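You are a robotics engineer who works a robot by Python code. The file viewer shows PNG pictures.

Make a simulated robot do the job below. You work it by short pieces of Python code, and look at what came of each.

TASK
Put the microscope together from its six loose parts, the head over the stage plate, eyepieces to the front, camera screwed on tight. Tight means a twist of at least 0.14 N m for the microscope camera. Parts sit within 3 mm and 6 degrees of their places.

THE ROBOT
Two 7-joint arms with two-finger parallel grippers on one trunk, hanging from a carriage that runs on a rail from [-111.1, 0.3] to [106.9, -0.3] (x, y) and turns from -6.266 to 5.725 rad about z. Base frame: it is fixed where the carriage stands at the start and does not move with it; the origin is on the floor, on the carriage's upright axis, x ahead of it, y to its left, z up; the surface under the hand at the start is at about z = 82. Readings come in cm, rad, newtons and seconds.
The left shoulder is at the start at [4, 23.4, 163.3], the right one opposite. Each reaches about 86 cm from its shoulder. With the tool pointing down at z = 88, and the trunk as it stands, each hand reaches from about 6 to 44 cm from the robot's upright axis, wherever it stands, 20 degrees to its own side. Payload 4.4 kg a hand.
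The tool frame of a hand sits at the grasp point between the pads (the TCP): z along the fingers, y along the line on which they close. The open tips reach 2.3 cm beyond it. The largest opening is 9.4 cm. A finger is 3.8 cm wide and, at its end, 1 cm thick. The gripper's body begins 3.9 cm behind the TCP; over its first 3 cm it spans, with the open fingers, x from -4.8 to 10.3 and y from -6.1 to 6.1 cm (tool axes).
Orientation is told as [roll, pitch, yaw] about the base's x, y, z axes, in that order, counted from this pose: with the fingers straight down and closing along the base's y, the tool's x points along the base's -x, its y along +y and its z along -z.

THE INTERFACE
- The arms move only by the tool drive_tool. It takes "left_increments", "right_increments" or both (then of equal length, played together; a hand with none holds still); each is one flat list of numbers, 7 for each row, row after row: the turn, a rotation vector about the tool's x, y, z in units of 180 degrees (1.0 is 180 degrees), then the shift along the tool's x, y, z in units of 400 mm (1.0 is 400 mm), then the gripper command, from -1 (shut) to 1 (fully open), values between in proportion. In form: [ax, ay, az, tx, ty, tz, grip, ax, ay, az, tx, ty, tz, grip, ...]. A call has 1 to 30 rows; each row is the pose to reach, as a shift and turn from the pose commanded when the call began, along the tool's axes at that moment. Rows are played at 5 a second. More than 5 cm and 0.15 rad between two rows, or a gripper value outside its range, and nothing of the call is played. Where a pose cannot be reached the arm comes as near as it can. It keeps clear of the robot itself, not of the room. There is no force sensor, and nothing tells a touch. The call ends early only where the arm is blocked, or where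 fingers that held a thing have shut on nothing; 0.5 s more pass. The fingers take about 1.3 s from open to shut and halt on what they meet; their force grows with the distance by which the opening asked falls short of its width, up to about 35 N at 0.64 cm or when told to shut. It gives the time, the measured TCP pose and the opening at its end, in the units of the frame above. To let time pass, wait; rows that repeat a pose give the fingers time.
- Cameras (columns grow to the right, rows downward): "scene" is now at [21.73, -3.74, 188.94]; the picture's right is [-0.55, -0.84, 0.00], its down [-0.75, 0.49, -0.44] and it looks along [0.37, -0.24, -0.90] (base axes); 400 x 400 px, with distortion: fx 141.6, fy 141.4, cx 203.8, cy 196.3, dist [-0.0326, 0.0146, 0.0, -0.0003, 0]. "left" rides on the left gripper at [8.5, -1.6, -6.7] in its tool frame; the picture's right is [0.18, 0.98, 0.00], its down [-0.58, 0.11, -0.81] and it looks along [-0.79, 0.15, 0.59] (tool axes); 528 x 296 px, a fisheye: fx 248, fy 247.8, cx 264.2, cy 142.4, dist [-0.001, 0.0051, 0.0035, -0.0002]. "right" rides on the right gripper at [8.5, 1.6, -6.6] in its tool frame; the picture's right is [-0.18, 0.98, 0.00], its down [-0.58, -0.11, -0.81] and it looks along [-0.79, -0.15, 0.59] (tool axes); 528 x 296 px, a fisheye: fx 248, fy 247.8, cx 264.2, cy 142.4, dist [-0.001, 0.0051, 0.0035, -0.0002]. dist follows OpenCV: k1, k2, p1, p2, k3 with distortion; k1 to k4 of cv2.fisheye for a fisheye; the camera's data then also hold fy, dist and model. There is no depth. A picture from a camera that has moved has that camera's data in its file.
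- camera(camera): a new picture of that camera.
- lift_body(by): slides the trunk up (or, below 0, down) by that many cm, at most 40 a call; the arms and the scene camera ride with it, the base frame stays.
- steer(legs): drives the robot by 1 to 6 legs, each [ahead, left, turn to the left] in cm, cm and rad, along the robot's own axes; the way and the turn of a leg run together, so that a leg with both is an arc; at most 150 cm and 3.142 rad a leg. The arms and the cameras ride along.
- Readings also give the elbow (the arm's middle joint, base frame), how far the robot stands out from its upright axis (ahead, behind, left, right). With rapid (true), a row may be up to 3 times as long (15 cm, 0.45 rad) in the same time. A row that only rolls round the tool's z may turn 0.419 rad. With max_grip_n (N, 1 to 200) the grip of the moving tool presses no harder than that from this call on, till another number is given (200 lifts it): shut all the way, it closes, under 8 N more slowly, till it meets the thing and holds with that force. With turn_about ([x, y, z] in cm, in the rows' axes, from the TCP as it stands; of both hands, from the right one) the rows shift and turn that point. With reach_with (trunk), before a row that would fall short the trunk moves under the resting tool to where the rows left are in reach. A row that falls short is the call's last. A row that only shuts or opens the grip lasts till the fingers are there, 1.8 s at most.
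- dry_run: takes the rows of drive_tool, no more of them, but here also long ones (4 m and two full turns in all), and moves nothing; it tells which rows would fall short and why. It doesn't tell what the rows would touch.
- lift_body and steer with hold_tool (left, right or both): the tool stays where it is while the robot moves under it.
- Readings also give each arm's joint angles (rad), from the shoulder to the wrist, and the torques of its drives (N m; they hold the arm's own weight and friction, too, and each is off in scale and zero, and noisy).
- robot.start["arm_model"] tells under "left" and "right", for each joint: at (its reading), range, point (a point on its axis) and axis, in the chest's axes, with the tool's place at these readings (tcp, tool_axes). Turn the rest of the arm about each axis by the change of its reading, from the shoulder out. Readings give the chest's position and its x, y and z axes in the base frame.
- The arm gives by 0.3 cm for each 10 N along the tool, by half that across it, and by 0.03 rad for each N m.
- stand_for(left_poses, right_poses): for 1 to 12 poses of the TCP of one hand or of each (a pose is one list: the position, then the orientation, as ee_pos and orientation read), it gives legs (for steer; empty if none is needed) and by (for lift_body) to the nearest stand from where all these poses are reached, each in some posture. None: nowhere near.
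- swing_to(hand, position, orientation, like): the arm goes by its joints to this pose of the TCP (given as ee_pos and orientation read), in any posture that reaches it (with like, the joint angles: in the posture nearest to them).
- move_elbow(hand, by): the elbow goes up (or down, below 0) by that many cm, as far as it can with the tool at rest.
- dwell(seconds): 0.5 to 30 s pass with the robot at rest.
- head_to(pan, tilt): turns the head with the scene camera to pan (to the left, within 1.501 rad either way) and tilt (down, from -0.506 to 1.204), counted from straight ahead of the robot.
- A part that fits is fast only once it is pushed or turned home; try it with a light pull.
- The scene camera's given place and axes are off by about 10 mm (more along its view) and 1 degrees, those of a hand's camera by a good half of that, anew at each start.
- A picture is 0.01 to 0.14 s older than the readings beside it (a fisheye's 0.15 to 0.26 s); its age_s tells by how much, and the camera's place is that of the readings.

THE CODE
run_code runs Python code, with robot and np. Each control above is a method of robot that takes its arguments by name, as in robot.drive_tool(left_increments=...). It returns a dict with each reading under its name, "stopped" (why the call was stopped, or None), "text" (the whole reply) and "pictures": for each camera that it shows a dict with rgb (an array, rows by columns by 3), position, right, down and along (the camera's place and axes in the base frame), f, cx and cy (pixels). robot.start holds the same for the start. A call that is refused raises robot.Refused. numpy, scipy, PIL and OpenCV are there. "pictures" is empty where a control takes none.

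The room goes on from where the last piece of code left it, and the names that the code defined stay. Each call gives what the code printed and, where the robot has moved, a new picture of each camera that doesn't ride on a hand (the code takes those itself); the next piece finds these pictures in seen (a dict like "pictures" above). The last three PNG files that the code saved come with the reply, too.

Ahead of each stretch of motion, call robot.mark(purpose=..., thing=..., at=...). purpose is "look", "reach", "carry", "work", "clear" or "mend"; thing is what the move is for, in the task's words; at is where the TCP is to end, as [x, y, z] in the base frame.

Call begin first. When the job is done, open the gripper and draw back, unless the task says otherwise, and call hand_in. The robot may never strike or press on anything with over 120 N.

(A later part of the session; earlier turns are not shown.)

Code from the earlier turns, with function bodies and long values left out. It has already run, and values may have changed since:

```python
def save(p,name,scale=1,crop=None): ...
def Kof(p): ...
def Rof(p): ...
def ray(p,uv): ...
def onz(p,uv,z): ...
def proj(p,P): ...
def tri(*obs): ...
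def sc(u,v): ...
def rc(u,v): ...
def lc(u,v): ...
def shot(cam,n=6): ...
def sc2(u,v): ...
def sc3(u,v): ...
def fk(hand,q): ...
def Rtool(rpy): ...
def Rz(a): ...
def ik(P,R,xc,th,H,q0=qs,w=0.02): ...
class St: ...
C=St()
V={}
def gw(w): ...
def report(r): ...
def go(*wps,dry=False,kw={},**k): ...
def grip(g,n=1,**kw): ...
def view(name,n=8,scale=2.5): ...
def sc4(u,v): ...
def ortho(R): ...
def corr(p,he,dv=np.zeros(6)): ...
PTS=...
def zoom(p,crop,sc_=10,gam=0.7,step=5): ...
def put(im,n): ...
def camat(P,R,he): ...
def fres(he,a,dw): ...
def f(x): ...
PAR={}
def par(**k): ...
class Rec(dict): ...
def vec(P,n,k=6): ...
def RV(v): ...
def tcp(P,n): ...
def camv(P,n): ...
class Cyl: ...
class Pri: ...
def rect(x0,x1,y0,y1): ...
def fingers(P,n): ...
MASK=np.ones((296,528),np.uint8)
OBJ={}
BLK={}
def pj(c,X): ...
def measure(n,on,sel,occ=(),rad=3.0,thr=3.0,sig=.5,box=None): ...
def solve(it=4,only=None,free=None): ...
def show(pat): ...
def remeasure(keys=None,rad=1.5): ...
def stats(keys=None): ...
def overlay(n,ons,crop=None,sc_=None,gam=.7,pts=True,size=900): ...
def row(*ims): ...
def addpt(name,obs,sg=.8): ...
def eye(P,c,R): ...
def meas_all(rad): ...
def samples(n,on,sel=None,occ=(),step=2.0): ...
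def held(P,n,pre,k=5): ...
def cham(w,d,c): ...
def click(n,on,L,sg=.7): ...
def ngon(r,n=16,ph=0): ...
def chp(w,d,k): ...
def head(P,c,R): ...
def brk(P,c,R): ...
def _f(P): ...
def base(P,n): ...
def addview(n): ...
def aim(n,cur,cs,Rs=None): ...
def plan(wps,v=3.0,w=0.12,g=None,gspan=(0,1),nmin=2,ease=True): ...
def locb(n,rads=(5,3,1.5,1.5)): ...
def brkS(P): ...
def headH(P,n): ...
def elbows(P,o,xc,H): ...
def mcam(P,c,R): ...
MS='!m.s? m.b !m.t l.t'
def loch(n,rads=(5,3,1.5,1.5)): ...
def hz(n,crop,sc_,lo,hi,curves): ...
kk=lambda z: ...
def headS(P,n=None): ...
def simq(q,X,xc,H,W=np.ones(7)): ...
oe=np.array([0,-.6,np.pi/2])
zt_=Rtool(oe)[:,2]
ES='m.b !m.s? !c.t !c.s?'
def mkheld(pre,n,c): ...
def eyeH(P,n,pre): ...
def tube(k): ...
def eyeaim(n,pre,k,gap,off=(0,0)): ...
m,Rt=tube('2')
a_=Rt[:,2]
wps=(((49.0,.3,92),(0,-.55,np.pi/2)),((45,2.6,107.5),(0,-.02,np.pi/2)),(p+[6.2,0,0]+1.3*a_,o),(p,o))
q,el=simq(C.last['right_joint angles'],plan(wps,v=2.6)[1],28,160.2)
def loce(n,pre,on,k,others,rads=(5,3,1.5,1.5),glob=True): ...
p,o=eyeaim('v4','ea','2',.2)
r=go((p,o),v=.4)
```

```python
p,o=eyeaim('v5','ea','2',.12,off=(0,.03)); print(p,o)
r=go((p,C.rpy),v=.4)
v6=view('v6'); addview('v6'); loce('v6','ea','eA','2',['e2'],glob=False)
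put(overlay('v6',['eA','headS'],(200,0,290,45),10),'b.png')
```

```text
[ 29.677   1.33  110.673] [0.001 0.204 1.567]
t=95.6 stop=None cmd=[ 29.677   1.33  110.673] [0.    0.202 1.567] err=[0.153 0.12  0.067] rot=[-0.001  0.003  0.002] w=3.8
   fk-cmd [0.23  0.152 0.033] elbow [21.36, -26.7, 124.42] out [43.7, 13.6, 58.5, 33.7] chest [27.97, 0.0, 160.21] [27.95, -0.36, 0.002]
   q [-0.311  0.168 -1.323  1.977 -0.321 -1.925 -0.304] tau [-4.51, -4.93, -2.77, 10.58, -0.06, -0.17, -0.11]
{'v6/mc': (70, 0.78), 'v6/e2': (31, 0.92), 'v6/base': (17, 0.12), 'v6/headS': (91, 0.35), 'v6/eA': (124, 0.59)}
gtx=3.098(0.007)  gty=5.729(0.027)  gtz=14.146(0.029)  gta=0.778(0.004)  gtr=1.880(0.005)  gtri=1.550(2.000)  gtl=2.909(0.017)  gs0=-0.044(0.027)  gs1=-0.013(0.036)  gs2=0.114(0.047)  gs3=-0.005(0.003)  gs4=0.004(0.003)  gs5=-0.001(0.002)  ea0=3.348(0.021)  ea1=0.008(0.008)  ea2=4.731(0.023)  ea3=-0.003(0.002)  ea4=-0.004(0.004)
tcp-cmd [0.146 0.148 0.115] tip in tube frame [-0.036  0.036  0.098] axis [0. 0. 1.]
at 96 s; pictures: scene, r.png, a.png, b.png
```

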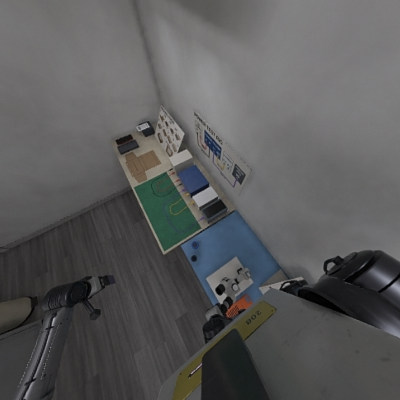

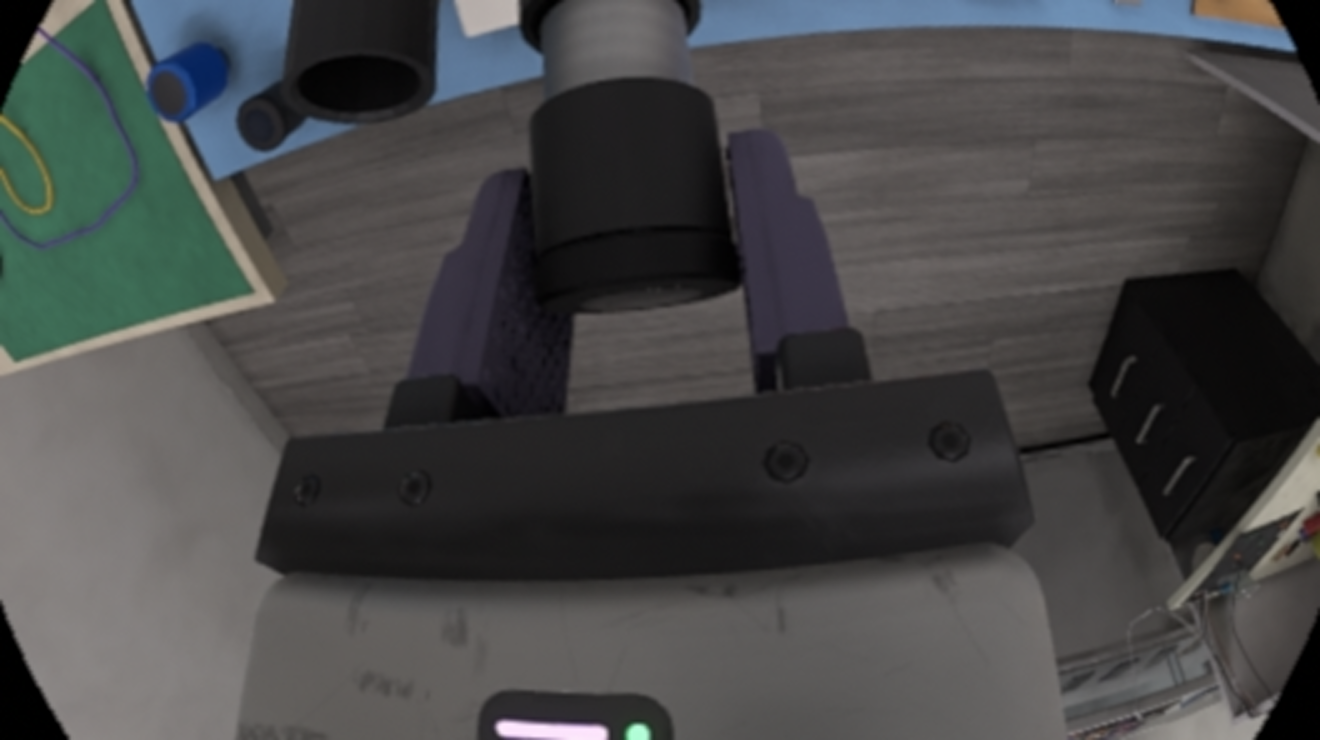

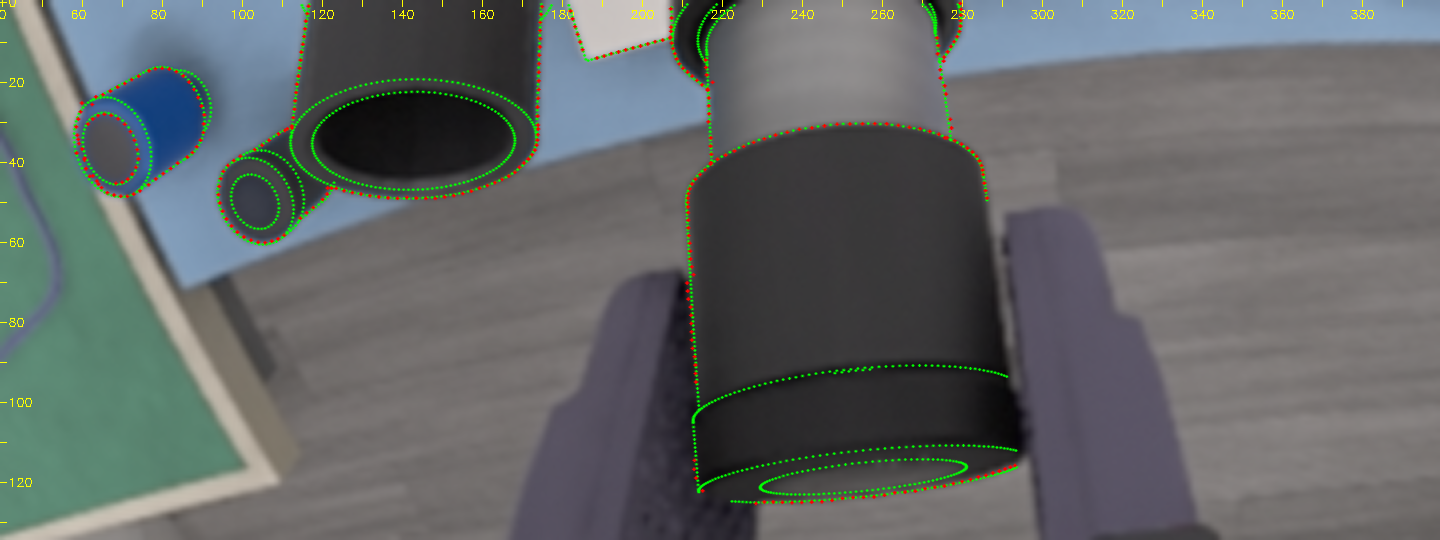

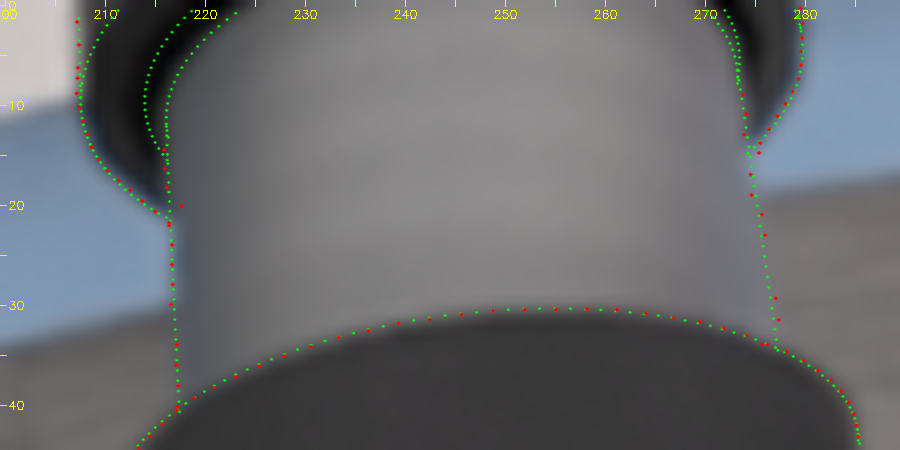

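```python
p,o=eyeaim('v6','ea','2',-.6)
r=go((p,C.rpy),v=.3)
v7=view('v7'); addview('v7'); loce('v7','ea','eA','2',['e2'],glob=False)
put(overlay('v7',['eA','headS'],(200,0,290,55),10),'b.png')
```

```text
t=96.8 stop=None cmd=[ 29.707   0.804 110.212] [0.    0.202 1.567] err=[ 0.233  0.186 -0.032] rot=[ 0.005  0.004 -0.001] w=3.8
   fk-cmd [ 0.208  0.069 -0.016] elbow [21.34, -27.43, 124.24] out [43.7, 13.6, 58.5, 34.3] chest [27.95, 0.01, 160.21] [27.95, -0.36, 0.002]
   q [-0.312  0.185 -1.316  1.977 -0.314 -1.908 -0.302] tau [-3.65, -4.33, -1.93, 10.45, -0.39, -0.2, -0.13]
{'v7/mc': (71, 0.78), 'v7/e2': (28, 0.91), 'v7/base': (21, 0.33), 'v7/headS': (110, 0.4), 'v7/eA': (122, 0.64)}
gtx=3.098(0.007)  gty=5.729(0.027)  gtz=14.146(0.029)  gta=0.778(0.004)  gtr=1.880(0.005)  gtri=1.550(2.000)  gtl=2.909(0.017)  gs0=-0.044(0.027)  gs1=-0.013(0.036)  gs2=0.114(0.047)  gs3=-0.005(0.003)  gs4=0.004(0.003)  gs5=-0.001(0.002)  ea0=3.359(0.022)  ea1=0.020(0.009)  ea2=4.720(0.024)  ea3=-0.006(0.002)  ea4=-0.002(0.004)
tcp-cmd [0.191 0.055 0.053] tip in tube frame [ 0.02  -0.029 -0.707] axis [0.006 0.    1.   ]
at 97 s; pictures: scene, r.png, a.png, b.png
```

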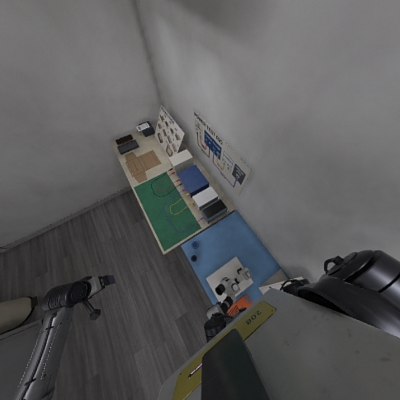

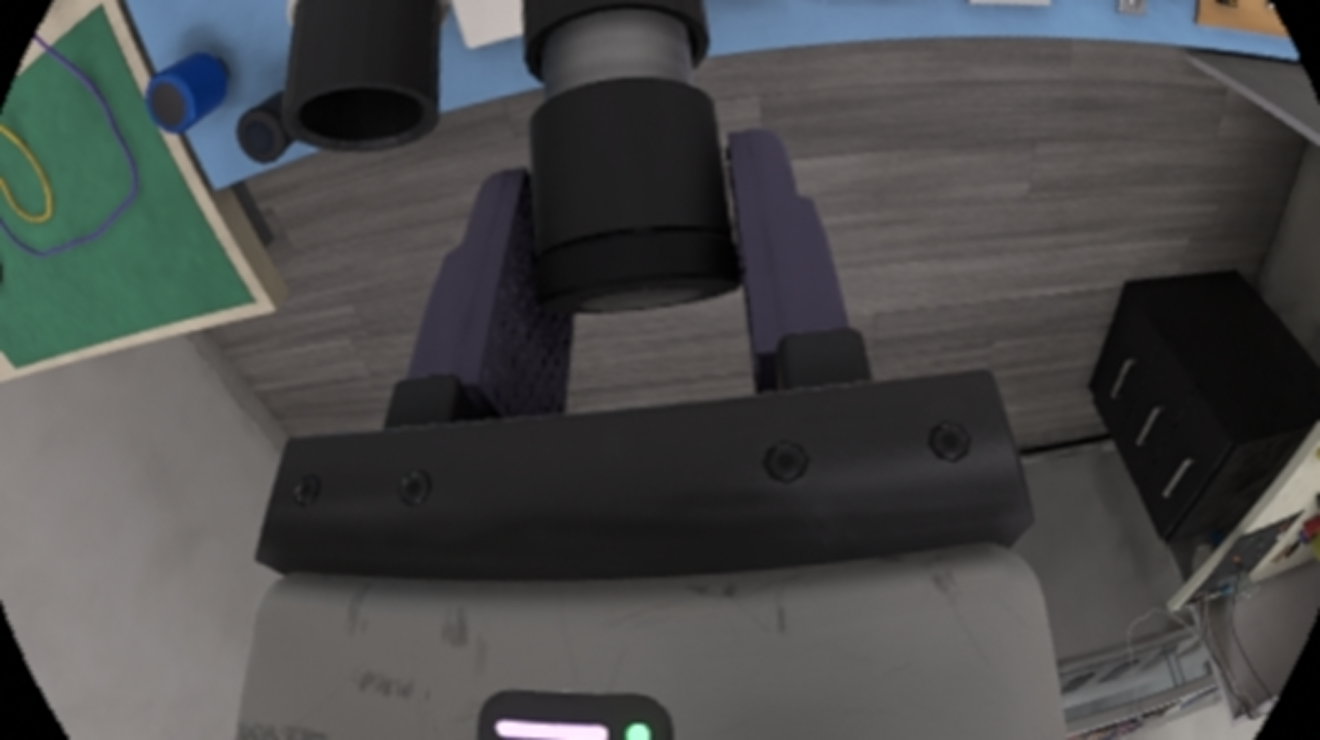

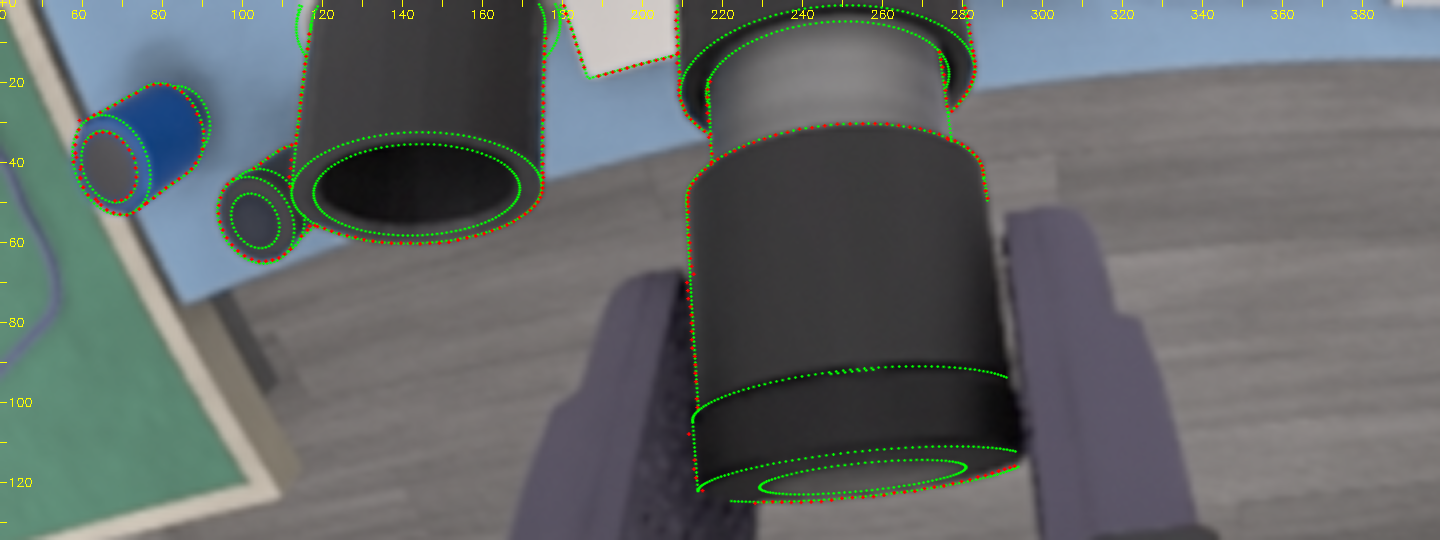

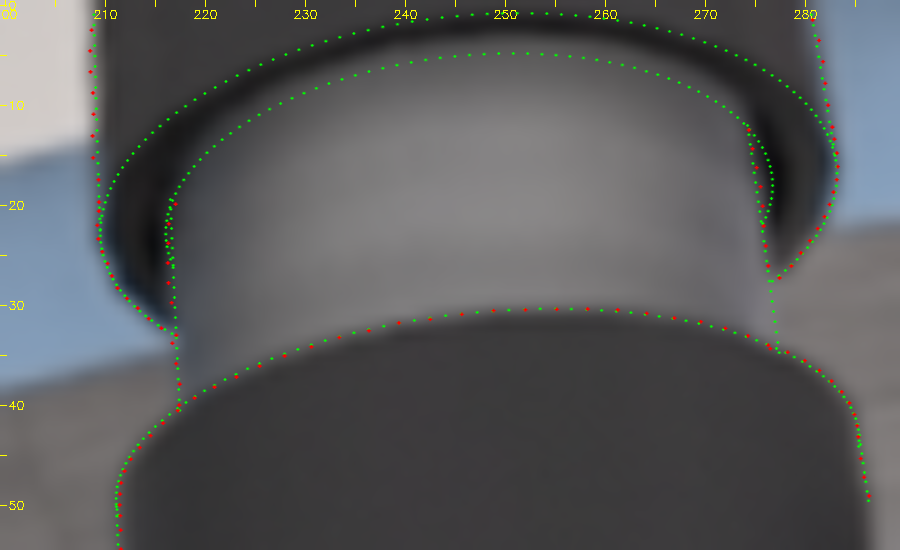

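```python
p,o=eyeaim('v7','ea','2',-2.45)
robot.mark(purpose='work',thing='first eyepiece',at=[float(x) for x in p])
r=go((p,C.rpy),v=.45)
v8=view('v8'); addview('v8'); loce('v8','ea','eA','2',['e2'],glob=False)
put(row(overlay('v8',['eA','headS'],(200,0,295,65),7),hz('v8',(200,0,295,65),7,0,70,[])),'b.png')
```

```text
t=98.3 stop=None cmd=[ 29.641  -0.422 108.973] [0.    0.202 1.567] err=[0.109 0.222 0.197] rot=[0.004 0.001 0.002] w=3.8
   fk-cmd [0.103 0.265 0.213] elbow [21.4, -28.69, 124.48] out [43.7, 13.6, 58.5, 35.3] chest [27.96, 0.05, 160.21] [27.95, -0.36, 0.002]
   q [-0.316  0.216 -1.309  1.972 -0.307 -1.871 -0.297] tau [-5.27, -1.21, -2.02, 8.71, -0.36, -0.5, -0.08]
{'v8/mc': (71, 0.82), 'v8/e2': (24, 0.57), 'v8/base': (35, 0.38), 'v8/headS': (126, 0.57), 'v8/eA': (92, 0.82)}
gtx=3.098(0.007)  gty=5.729(0.027)  gtz=14.146(0.029)  gta=0.778(0.004)  gtr=1.880(0.005)  gtri=1.550(2.000)  gtl=2.909(0.017)  gs0=-0.044(0.027)  gs1=-0.013(0.036)  gs2=0.114(0.047)  gs3=-0.005(0.003)  gs4=0.004(0.003)  gs5=-0.001(0.002)  ea0=3.423(0.031)  ea1=-0.012(0.015)  ea2=4.651(0.033)  ea3=0.001(0.004)  ea4=0.015(0.006)
tcp-cmd [0.195 0.173 0.2  ] tip in tube frame [ 0.017 -0.119 -2.242] axis [-0.005  0.018  1.   ]
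at 98 s; pictures: scene, r.png, a.png, b.png
```

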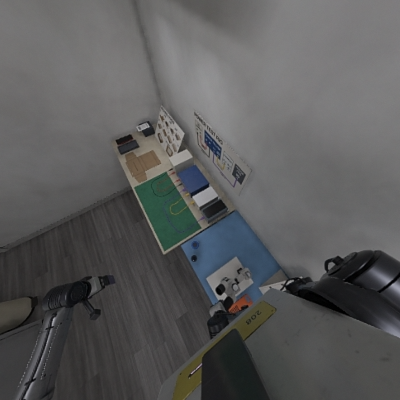

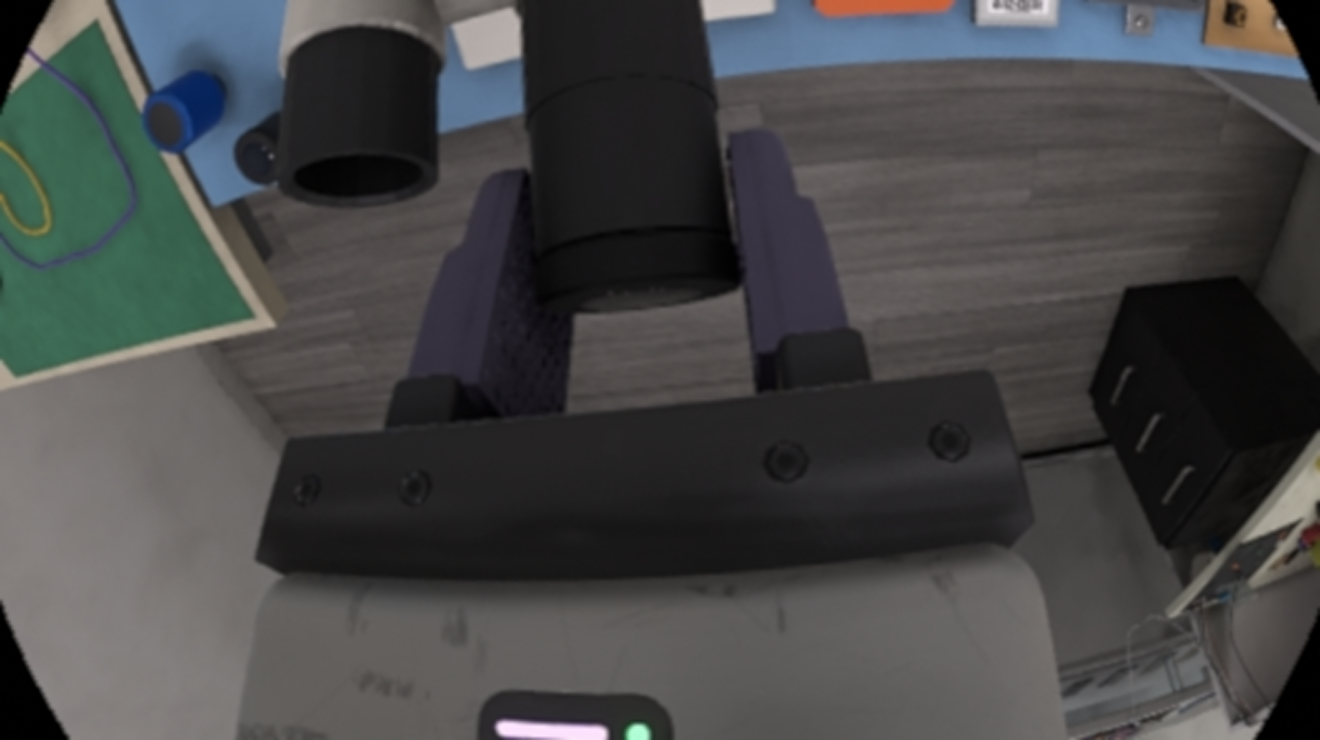

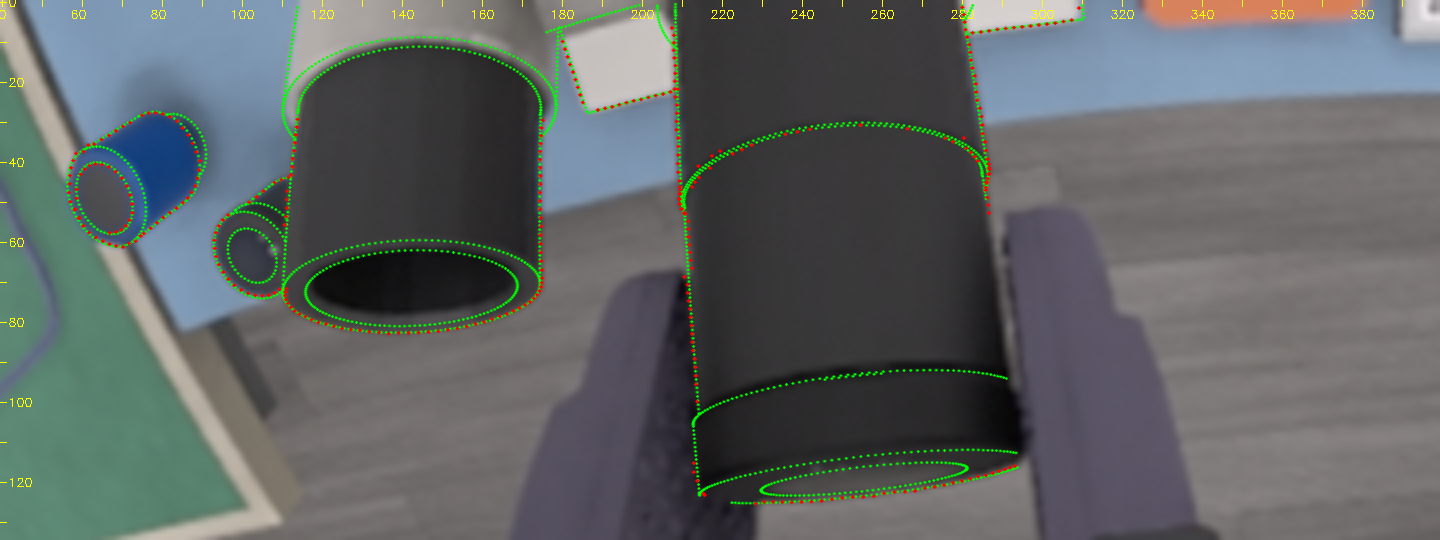

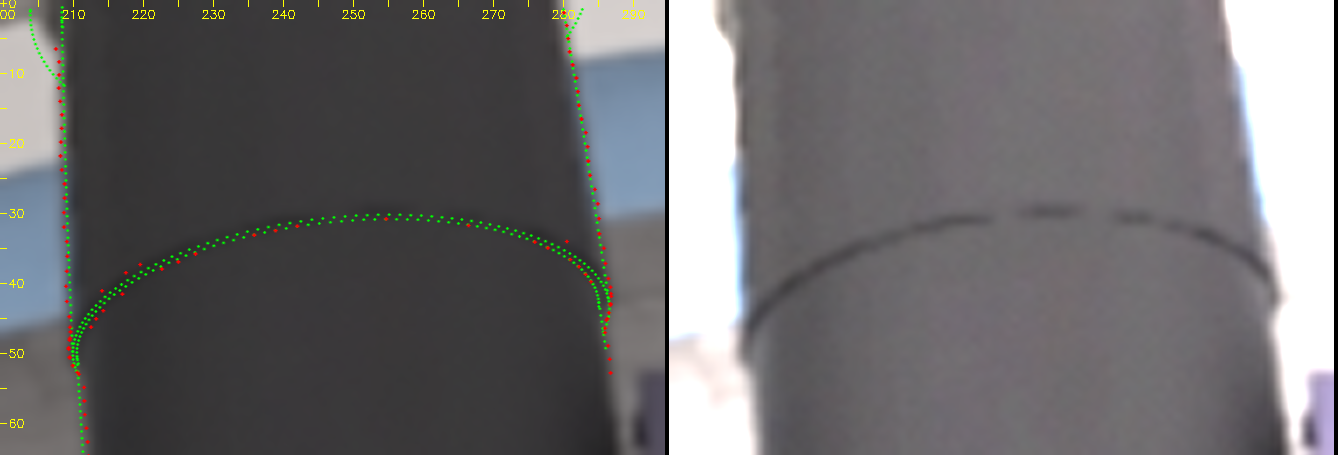

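```python
for k in [k for k in BLK if k[0] in('v8',) or (k[0] in('v5','v6','v7') and k[1]=='eA')]: BLK.pop(k)
m,Rt=tube('2'); a_=Rt[:,2]
robot.mark(purpose='clear',thing='first eyepiece',at=[float(x) for x in C.p+4.3*a_])
r=go((C.p+.2*a_,C.rpy),v=.2,g=gw(4.7),gspan=(0,.2),nmin=3,ease=False)
v9=view('v9'); addview('v9')
par(ia=(0,.3))
def eyeS(P,k,dn):
    q=head(P,*headS(P))['t'+k]; return eye(P,q.c+q.R[:,2]*(P[dn]-P['eh1']),q.R)
OBJ['eAS']=lambda P,n: eyeS(P,'2','ia')
n='v9'
for rad in (4,2,1.5):
    measure(n,'mc',MS,rad=min(rad,3),thr=3,occ=['headS']); measure(n,'base','b.t?',occ=['headS','eAS'],rad=min(rad,3),thr=5); measure(n,'headS','!t?.t t?.s? t1.b',occ=['eAS'],rad=rad,thr=6); measure(n,'eAS','!m.s? !c.t',rad=rad,thr=4,occ=['headS'])
    solve(3,only=[q for q in BLK if q[0]==n],free=f'v{n}_* ia')
show('ia'); stats([q for q in BLK if q[0]==n]); put(overlay(n,['eAS','headS','mc','base'],(40,0,400,135),4),'a.png')
if abs(PAR['ia'])<.15 and r['right_width']>4.3:
    G=np.array([PAR['e2x'],PAR['e2y'],PAR['zt']+5.85])
    robot.mark(purpose='reach',thing='second eyepiece',at=[float(a) for a in G])
    wps=((C.p+4.2*a_,(0,.12,np.pi/2)),((38,3.0,111.5),(0,.03,np.pi/2)),((48,1,105),(0,-.25,np.pi/2)),(G-5.5*zt_+[-.22,0,1.0],oe))
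    q,el=simq(C.last['right_joint angles'],plan(wps,v=2.6)[1],28,160.2); print(q,el[:,1].round(0))
    if el[:,1].min()>-37: r=go(*wps,v=2.6)
    w1=view('w1'); addview('w1')
```

```text
t=99.7 stop=None cmd=[ 29.643  -0.279 109.113] [0.    0.202 1.567] err=[0.107 0.089 0.037] rot=[0.004 0.001 0.002] w=4.67
   fk-cmd [0.024 0.115 0.025] elbow [21.4, -28.69, 124.48] out [43.7, 13.6, 58.5, 35.3] chest [27.96, 0.01, 160.21] [27.95, -0.36, 0.002]
   q [-0.316  0.216 -1.311  1.97  -0.307 -1.869 -0.297] tau [-5.5, -4.52, -2.77, 10.25, -0.18, -0.23, -0.07]
ia=-0.025(0.009)
{'v9/mc': (69, 0.63), 'v9/base': (35, 0.36), 'v9/headS': (163, 1.21), 'v9/eAS': (95, 0.62)}
[ 0.054  0.293 -0.921  1.31   0.842 -0.746 -1.113] [-28. -27. -27. -27. -26. -27. -27. -28. -29. -30. -31. -31. -32. -32. -32. -32. -32. -32.]
t=104.5 stop=None cmd=[55.349 -2.751 93.468] [ 0.    -0.6    1.571] err=[-0.069 -0.049  0.012] rot=[-0.004  0.002  0.002] w=4.67
   fk-cmd [-0.019 -0.081  0.033] elbow [36.25, -32.19, 123.72] out [43.7, 9.4, 58.5, 40.5] chest [27.96, 0.01, 160.21] [27.95, -0.36, 0.002]
   q [ 0.056  0.298 -0.925  1.314  0.84  -0.747 -1.103] tau [9.28, -0.38, 1.64, 9.56, 0.34, 0.23, -0.1]
at 104 s; pictures: scene, a.png, r.png
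```

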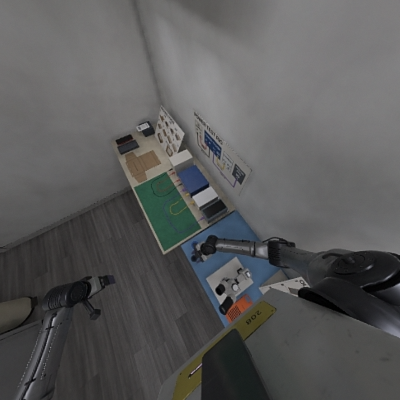

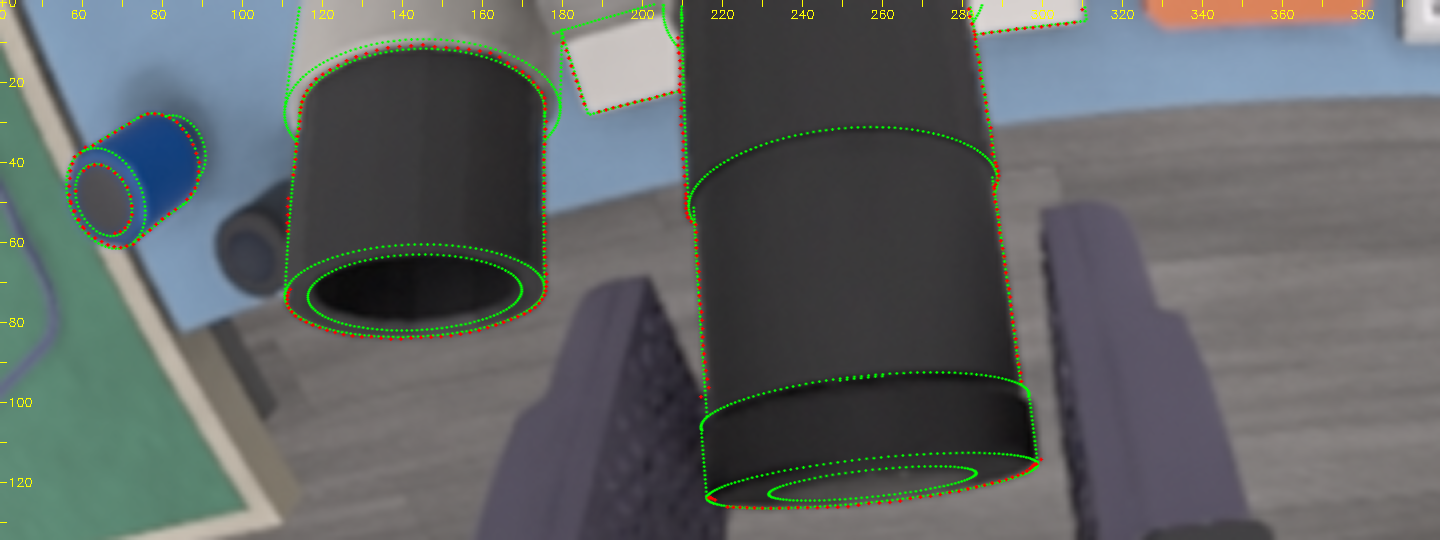

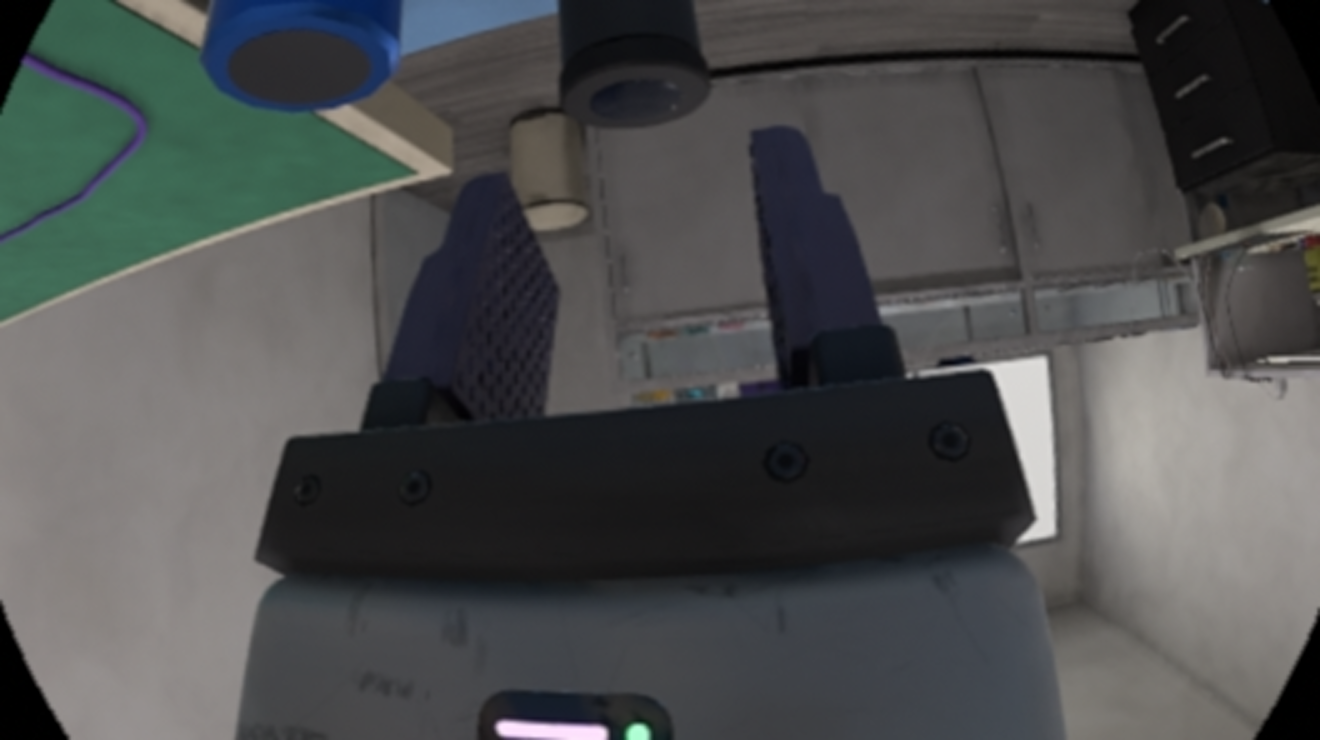

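```python
for k in [k for k in BLK if k[0]=='v9']: BLK.pop(k)
n='w1'
for rad in (5,3,1.5):
    measure(n,'mc',MS,rad=rad,thr=3);measure(n,'e2',ES,rad=rad,thr=3); solve(3,only=[k for k in BLK if k[0]==n],free=f'v{n}_*')
stats([k for k in BLK if k[0]==n]); print(tcp(PAR,n)[0]-C.p)
p,o=aim(n,tcp(PAR,n),G+[0,-.1,0],Rtool(oe)); print(G,p,o)
if np.linalg.norm(tcp(PAR,n)[0]-C.p)<.5:
    r=go((p,o),v=1.6)
    n='w2'; w2=view(n); addview(n)
    for rad in (5,3,1.5):
        measure(n,'mc','!m.s? m.b !m.t n.b n.s?',rad=rad,thr=2.5);measure(n,'e2',ES+' n.s?',rad=rad,thr=2); solve(3,only=[k for k in BLK if k[0]==n],free=f'v{n}_*')
    stats([k for k in BLK if k[0]==n]); d=tcp(PAR,n)[0]-G; print(d)
    if abs(d[0])<.15 and np.linalg.norm(d)<.35 and len(BLK[(n,'e2')](PAR))>100:
        r=grip(-1,max_grip_n=22)
        n='w3'; w3=view(n); addview(n); mkheld('eb','w2',[PAR['e2x'],PAR['e2y'],PAR['zt']]); OBJ['eB']=lambda P,n: eye(P,*eyeH(P,n,'eb'))
        for rad in (4,2.5,1.5):
            measure(n,'mc','!m.s? m.b !m.t n.b n.s?',rad=rad,thr=2.5);measure(n,'eB',ES+' n.s?',rad=rad,thr=2); solve(3,only=[k for k in BLK if k[0]==n],free=f'v{n}_* eb?')
        stats([k for k in BLK if k[0]==n]); show('eb?'); c,R=eyeH(PAR,n,'eb'); print(c-[PAR['e2x'],PAR['e2y'],PAR['zt']],R[:,2])
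        put(overlay(n,['mc','eB'],(0,0,400,200),4),'a.png')
```

```text
{'w1/mc': (146, 0.63), 'w1/e2': (69, 0.7)}
[ 0.109  0.06  -0.021]
[55.569  0.355 87.929] [55.46   0.195 87.95 ] [-0.004 -0.604  1.571]
t=106.3 stop=None cmd=[55.46   0.195 87.95 ] [-0.004 -0.604  1.571] err=[0.17  0.115 0.13 ] rot=[-0.002  0.003  0.001] w=4.67
   fk-cmd [0.153 0.033 0.015] elbow [38.43, -26.27, 123.47] out [43.7, 9.4, 58.5, 34.6] chest [27.97, 0.01, 160.21] [27.95, -0.36, 0.002]
   q [ 0.124  0.138 -0.955  0.956  0.981 -0.6   -1.318] tau [10.02, -2.51, 0.94, 8.01, 0.31, 0.04, -0.09]
{'w2/mc': (119, 1.82), 'w2/e2': (120, 0.59)}
[ 0.037 -0.105  0.155]
t=107.2 stop=None cmd=[55.46   0.195 87.95 ] [-0.004 -0.604  1.571] err=[0.14  0.095 0.12 ] rot=[-0.002  0.004  0.002] w=3.8
   fk-cmd [-0.002  0.033 -0.032] elbow [38.43, -26.27, 123.47] out [43.7, 9.4, 58.5, 34.6] chest [27.96, 0.01, 160.21] [27.95, -0.36, 0.002]
   q [ 0.122  0.138 -0.955  0.956  0.981 -0.6   -1.318] tau [10.63, -3.0, 1.04, 7.98, 0.39, 0.1, -0.1]
{'w3/mc': (173, 0.85), 'w3/eB': (122, 0.63)}
eb0=3.204(0.022)  eb1=0.014(0.008)  eb2=4.894(0.023)  eb3=-0.008(0.002)  eb4=-0.009(0.004)
[ 0.096  0.146 -0.023] [ 0.009 -0.013  1.   ]
at 107 s; pictures: scene, r.png, a.png
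```

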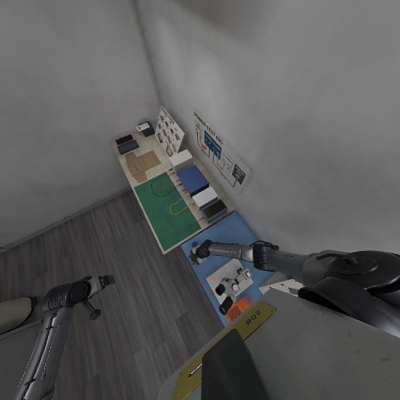

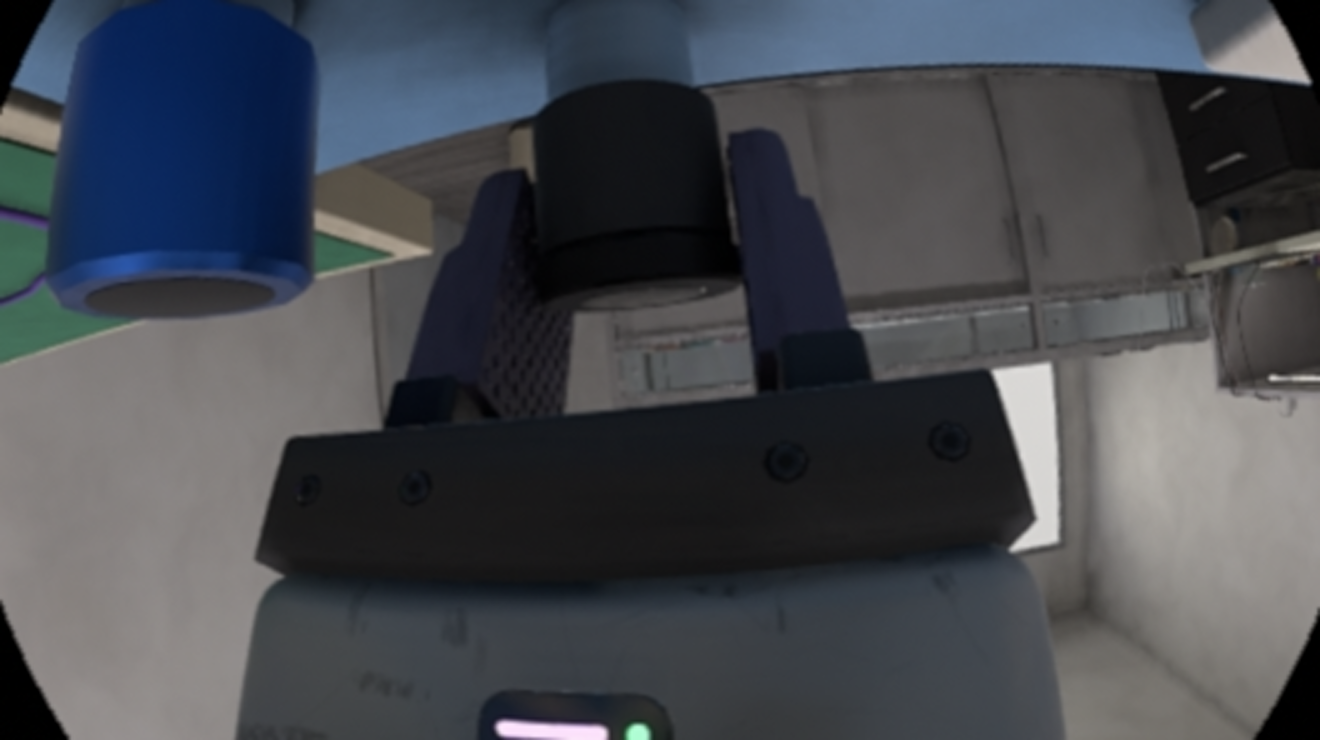

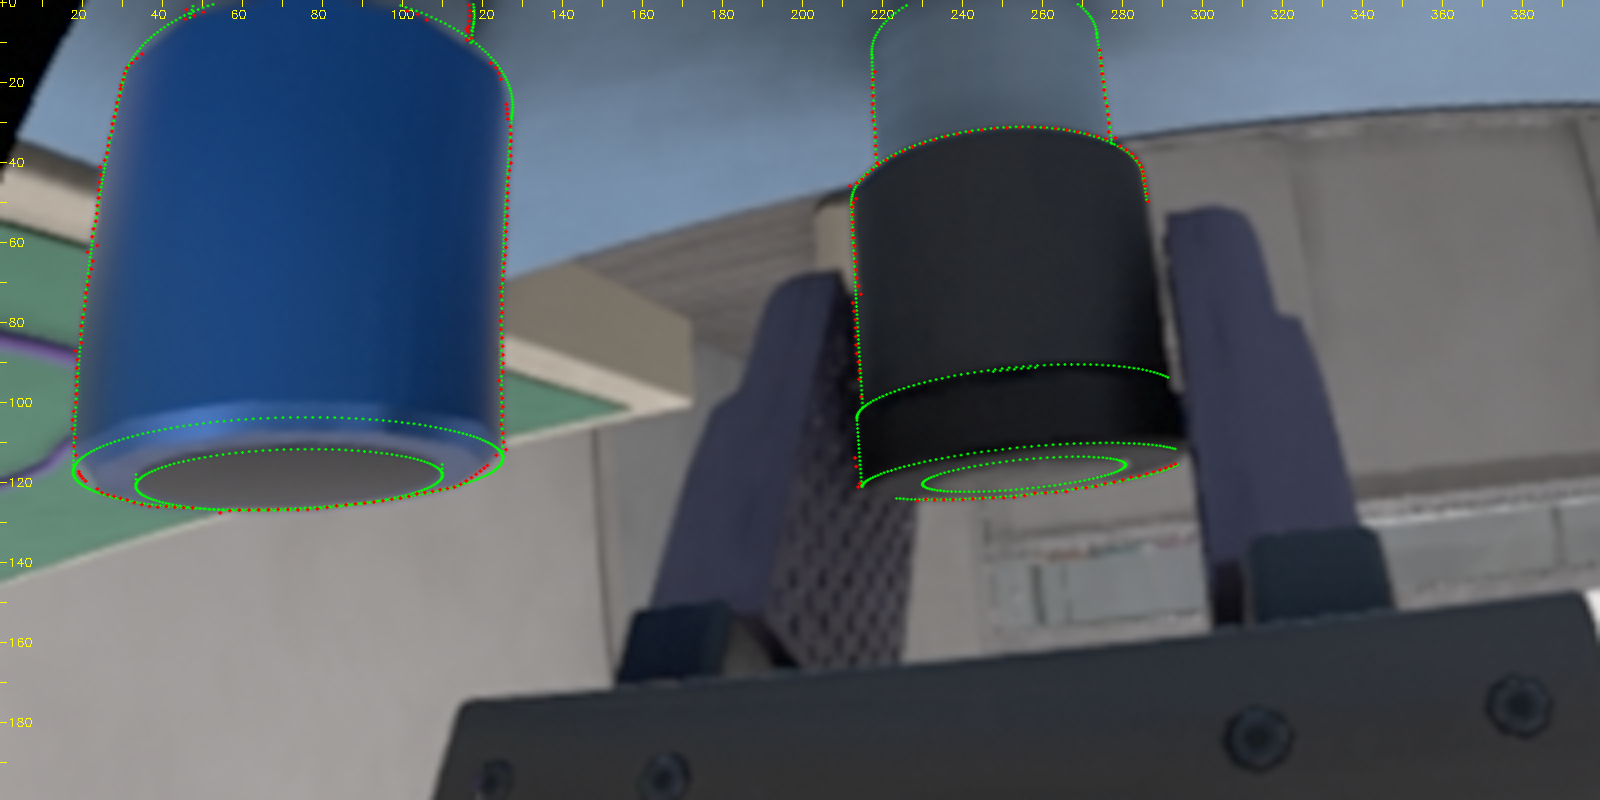

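```python
for k in [k for k in BLK if k[0] in('w1','w2')]+[('w3','mc')]: BLK.pop(k)
m,Rt=tube('1'); a_=Rt[:,2]; p,o=eyeaim('w3','eb','1',.55); p=p+(tcp(PAR,'w3')[0]-V['w3']['cmd'][0])-[.18,.11,.1]; print(m,p,o)
wps=(((55.0,.5,92),(0,-.55,np.pi/2)),((48,2.6,107),(0,-.05,np.pi/2)),(p+[1.2,0,0]+2*a_,o-[0,.03,0]),(p,o))
q,el=simq(C.last['right_joint angles'],plan(wps,v=2.4)[1],28,160.2); print(q,el[:,1].round(0))
robot.mark(purpose='carry',thing='second eyepiece',at=[float(x) for x in p-2.8*a_])
r=go(*wps,v=2.4)
if r:
    w4=view('w4'); addview('w4'); loce('w4','eb','eB','1',['eAS'],glob=False)
    put(overlay('w4',['eB','eAS','headS'],(200,0,450,130),5),'b.png')
```

```text
[ 36.02   -2.871 106.74 ] [ 35.857   1.544 111.166] [-0.005  0.205  1.572]
[-0.176  0.152 -1.289  1.981 -0.203 -1.977 -0.333] [-27. -28. -29. -29. -29. -29. -29. -28. -27. -27. -26. -26. -26. -25. -25. -26. -26. -26.]
t=111.0 stop=None cmd=[ 35.857   1.544 111.166] [-0.005  0.205  1.572] err=[0.093 0.046 0.064] rot=[0.001 0.    0.002] w=3.8
   fk-cmd [ 0.06   0.063 -0.01 ] elbow [26.33, -26.35, 123.0] out [43.7, 9.4, 58.5, 33.3] chest [27.97, 0.0, 160.2] [27.95, -0.36, 0.002]
   q [-0.176  0.152 -1.286  1.981 -0.202 -1.976 -0.333] tau [-1.39, -5.47, -1.32, 10.97, -0.01, -0.13, -0.13]
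{'w4/mc': (65, 0.68), 'w4/eAS': (87, 0.34), 'w4/headS': (17, 0.95), 'w4/eB': (123, 0.57)}
gtx=3.098(0.007)  gty=5.729(0.027)  gtz=14.146(0.029)  gta=0.778(0.004)  gtr=1.880(0.005)  gtri=1.550(2.000)  gtl=2.909(0.017)  gs0=-0.044(0.027)  gs1=-0.013(0.036)  gs2=0.114(0.047)  gs3=-0.005(0.003)  gs4=0.004(0.003)  gs5=-0.001(0.002)  eb0=3.215(0.021)  eb1=0.004(0.008)  eb2=4.885(0.023)  eb3=-0.001(0.002)  eb4=-0.002(0.004)
tcp-cmd [0.12  0.219 0.127] tip in tube frame [-0.023  0.051  0.648] axis [-0.011  0.006  1.   ]
at 111 s; pictures: scene, r.png, a.png, b.png
```

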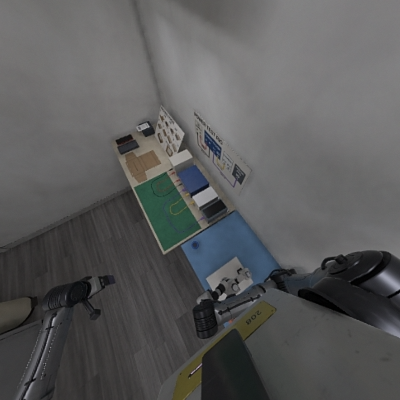

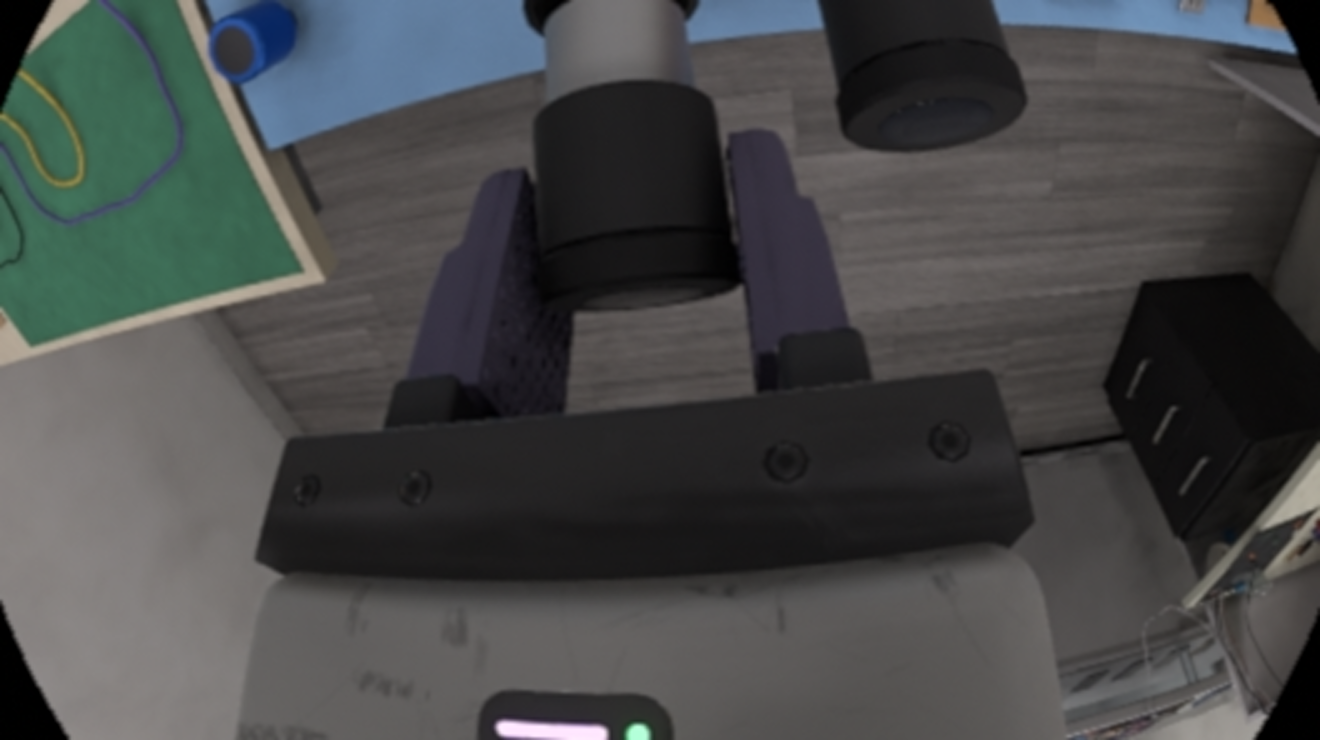

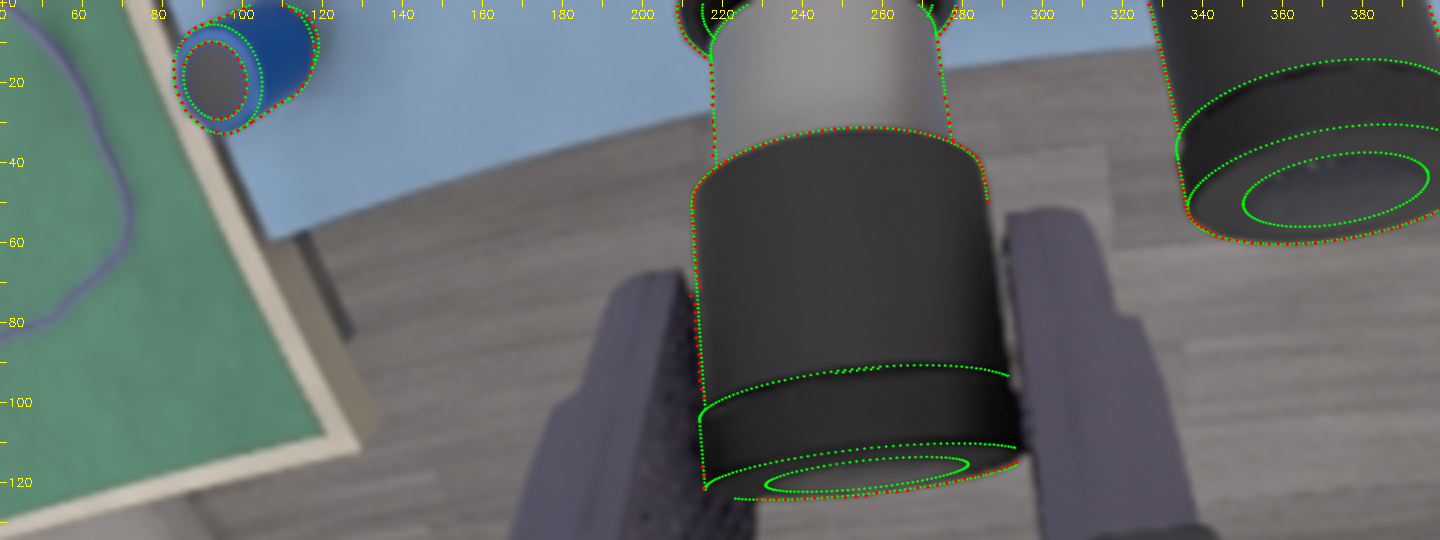

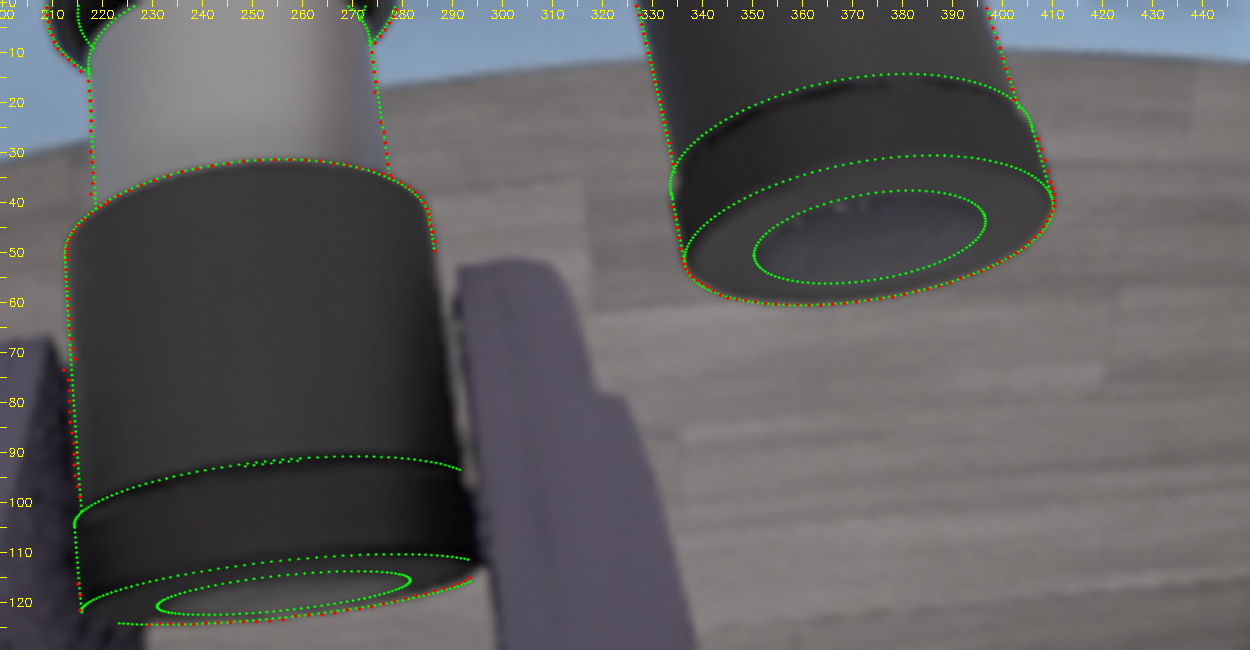

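```python
p,o=eyeaim('w4','eb','1',-.45,off=(0,.02)); print(p,o)
r=go((p,o),v=.3)
w5=view('w5'); addview('w5'); loce('w5','eb','eB','1',['eAS'],glob=False)
put(overlay('w5',['eB','headS'],(200,0,290,55),10),'b.png')
```

```text
[ 35.939   0.713 110.443] [0.003 0.199 1.566]
t=112.5 stop=None cmd=[ 35.939   0.713 110.443] [0.003 0.199 1.566] err=[0.091 0.137 0.207] rot=[-0.008  0.004 -0.001] w=3.8
   fk-cmd [ 0.128  0.079 -0.026] elbow [26.26, -26.92, 123.28] out [43.7, 9.4, 58.5, 34.0] chest [27.96, 0.01, 160.2] [27.95, -0.36, 0.002]
   q [-0.18   0.171 -1.267  1.977 -0.185 -1.957 -0.333] tau [-1.15, -4.61, -1.01, 10.55, -0.11, -0.19, -0.1]
{'w5/mc': (74, 0.65), 'w5/eAS': (103, 0.35), 'w5/headS': (49, 0.69), 'w5/eB': (122, 0.58)}
gtx=3.098(0.007)  gty=5.729(0.027)  gtz=14.146(0.029)  gta=0.778(0.004)  gtr=1.880(0.005)  gtri=1.550(2.000)  gtl=2.909(0.017)  gs0=-0.044(0.027)  gs1=-0.013(0.036)  gs2=0.114(0.047)  gs3=-0.005(0.003)  gs4=0.004(0.003)  gs5=-0.001(0.002)  eb0=3.211(0.023)  eb1=0.014(0.009)  eb2=4.876(0.025)  eb3=-0.002(0.002)  eb4=-0.005(0.005)
tcp-cmd [0.138 0.123 0.102] tip in tube frame [-0.01  -0.073 -0.527] axis [0.004 0.004 1.   ]
at 113 s; pictures: scene, r.png, a.png, b.png
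```

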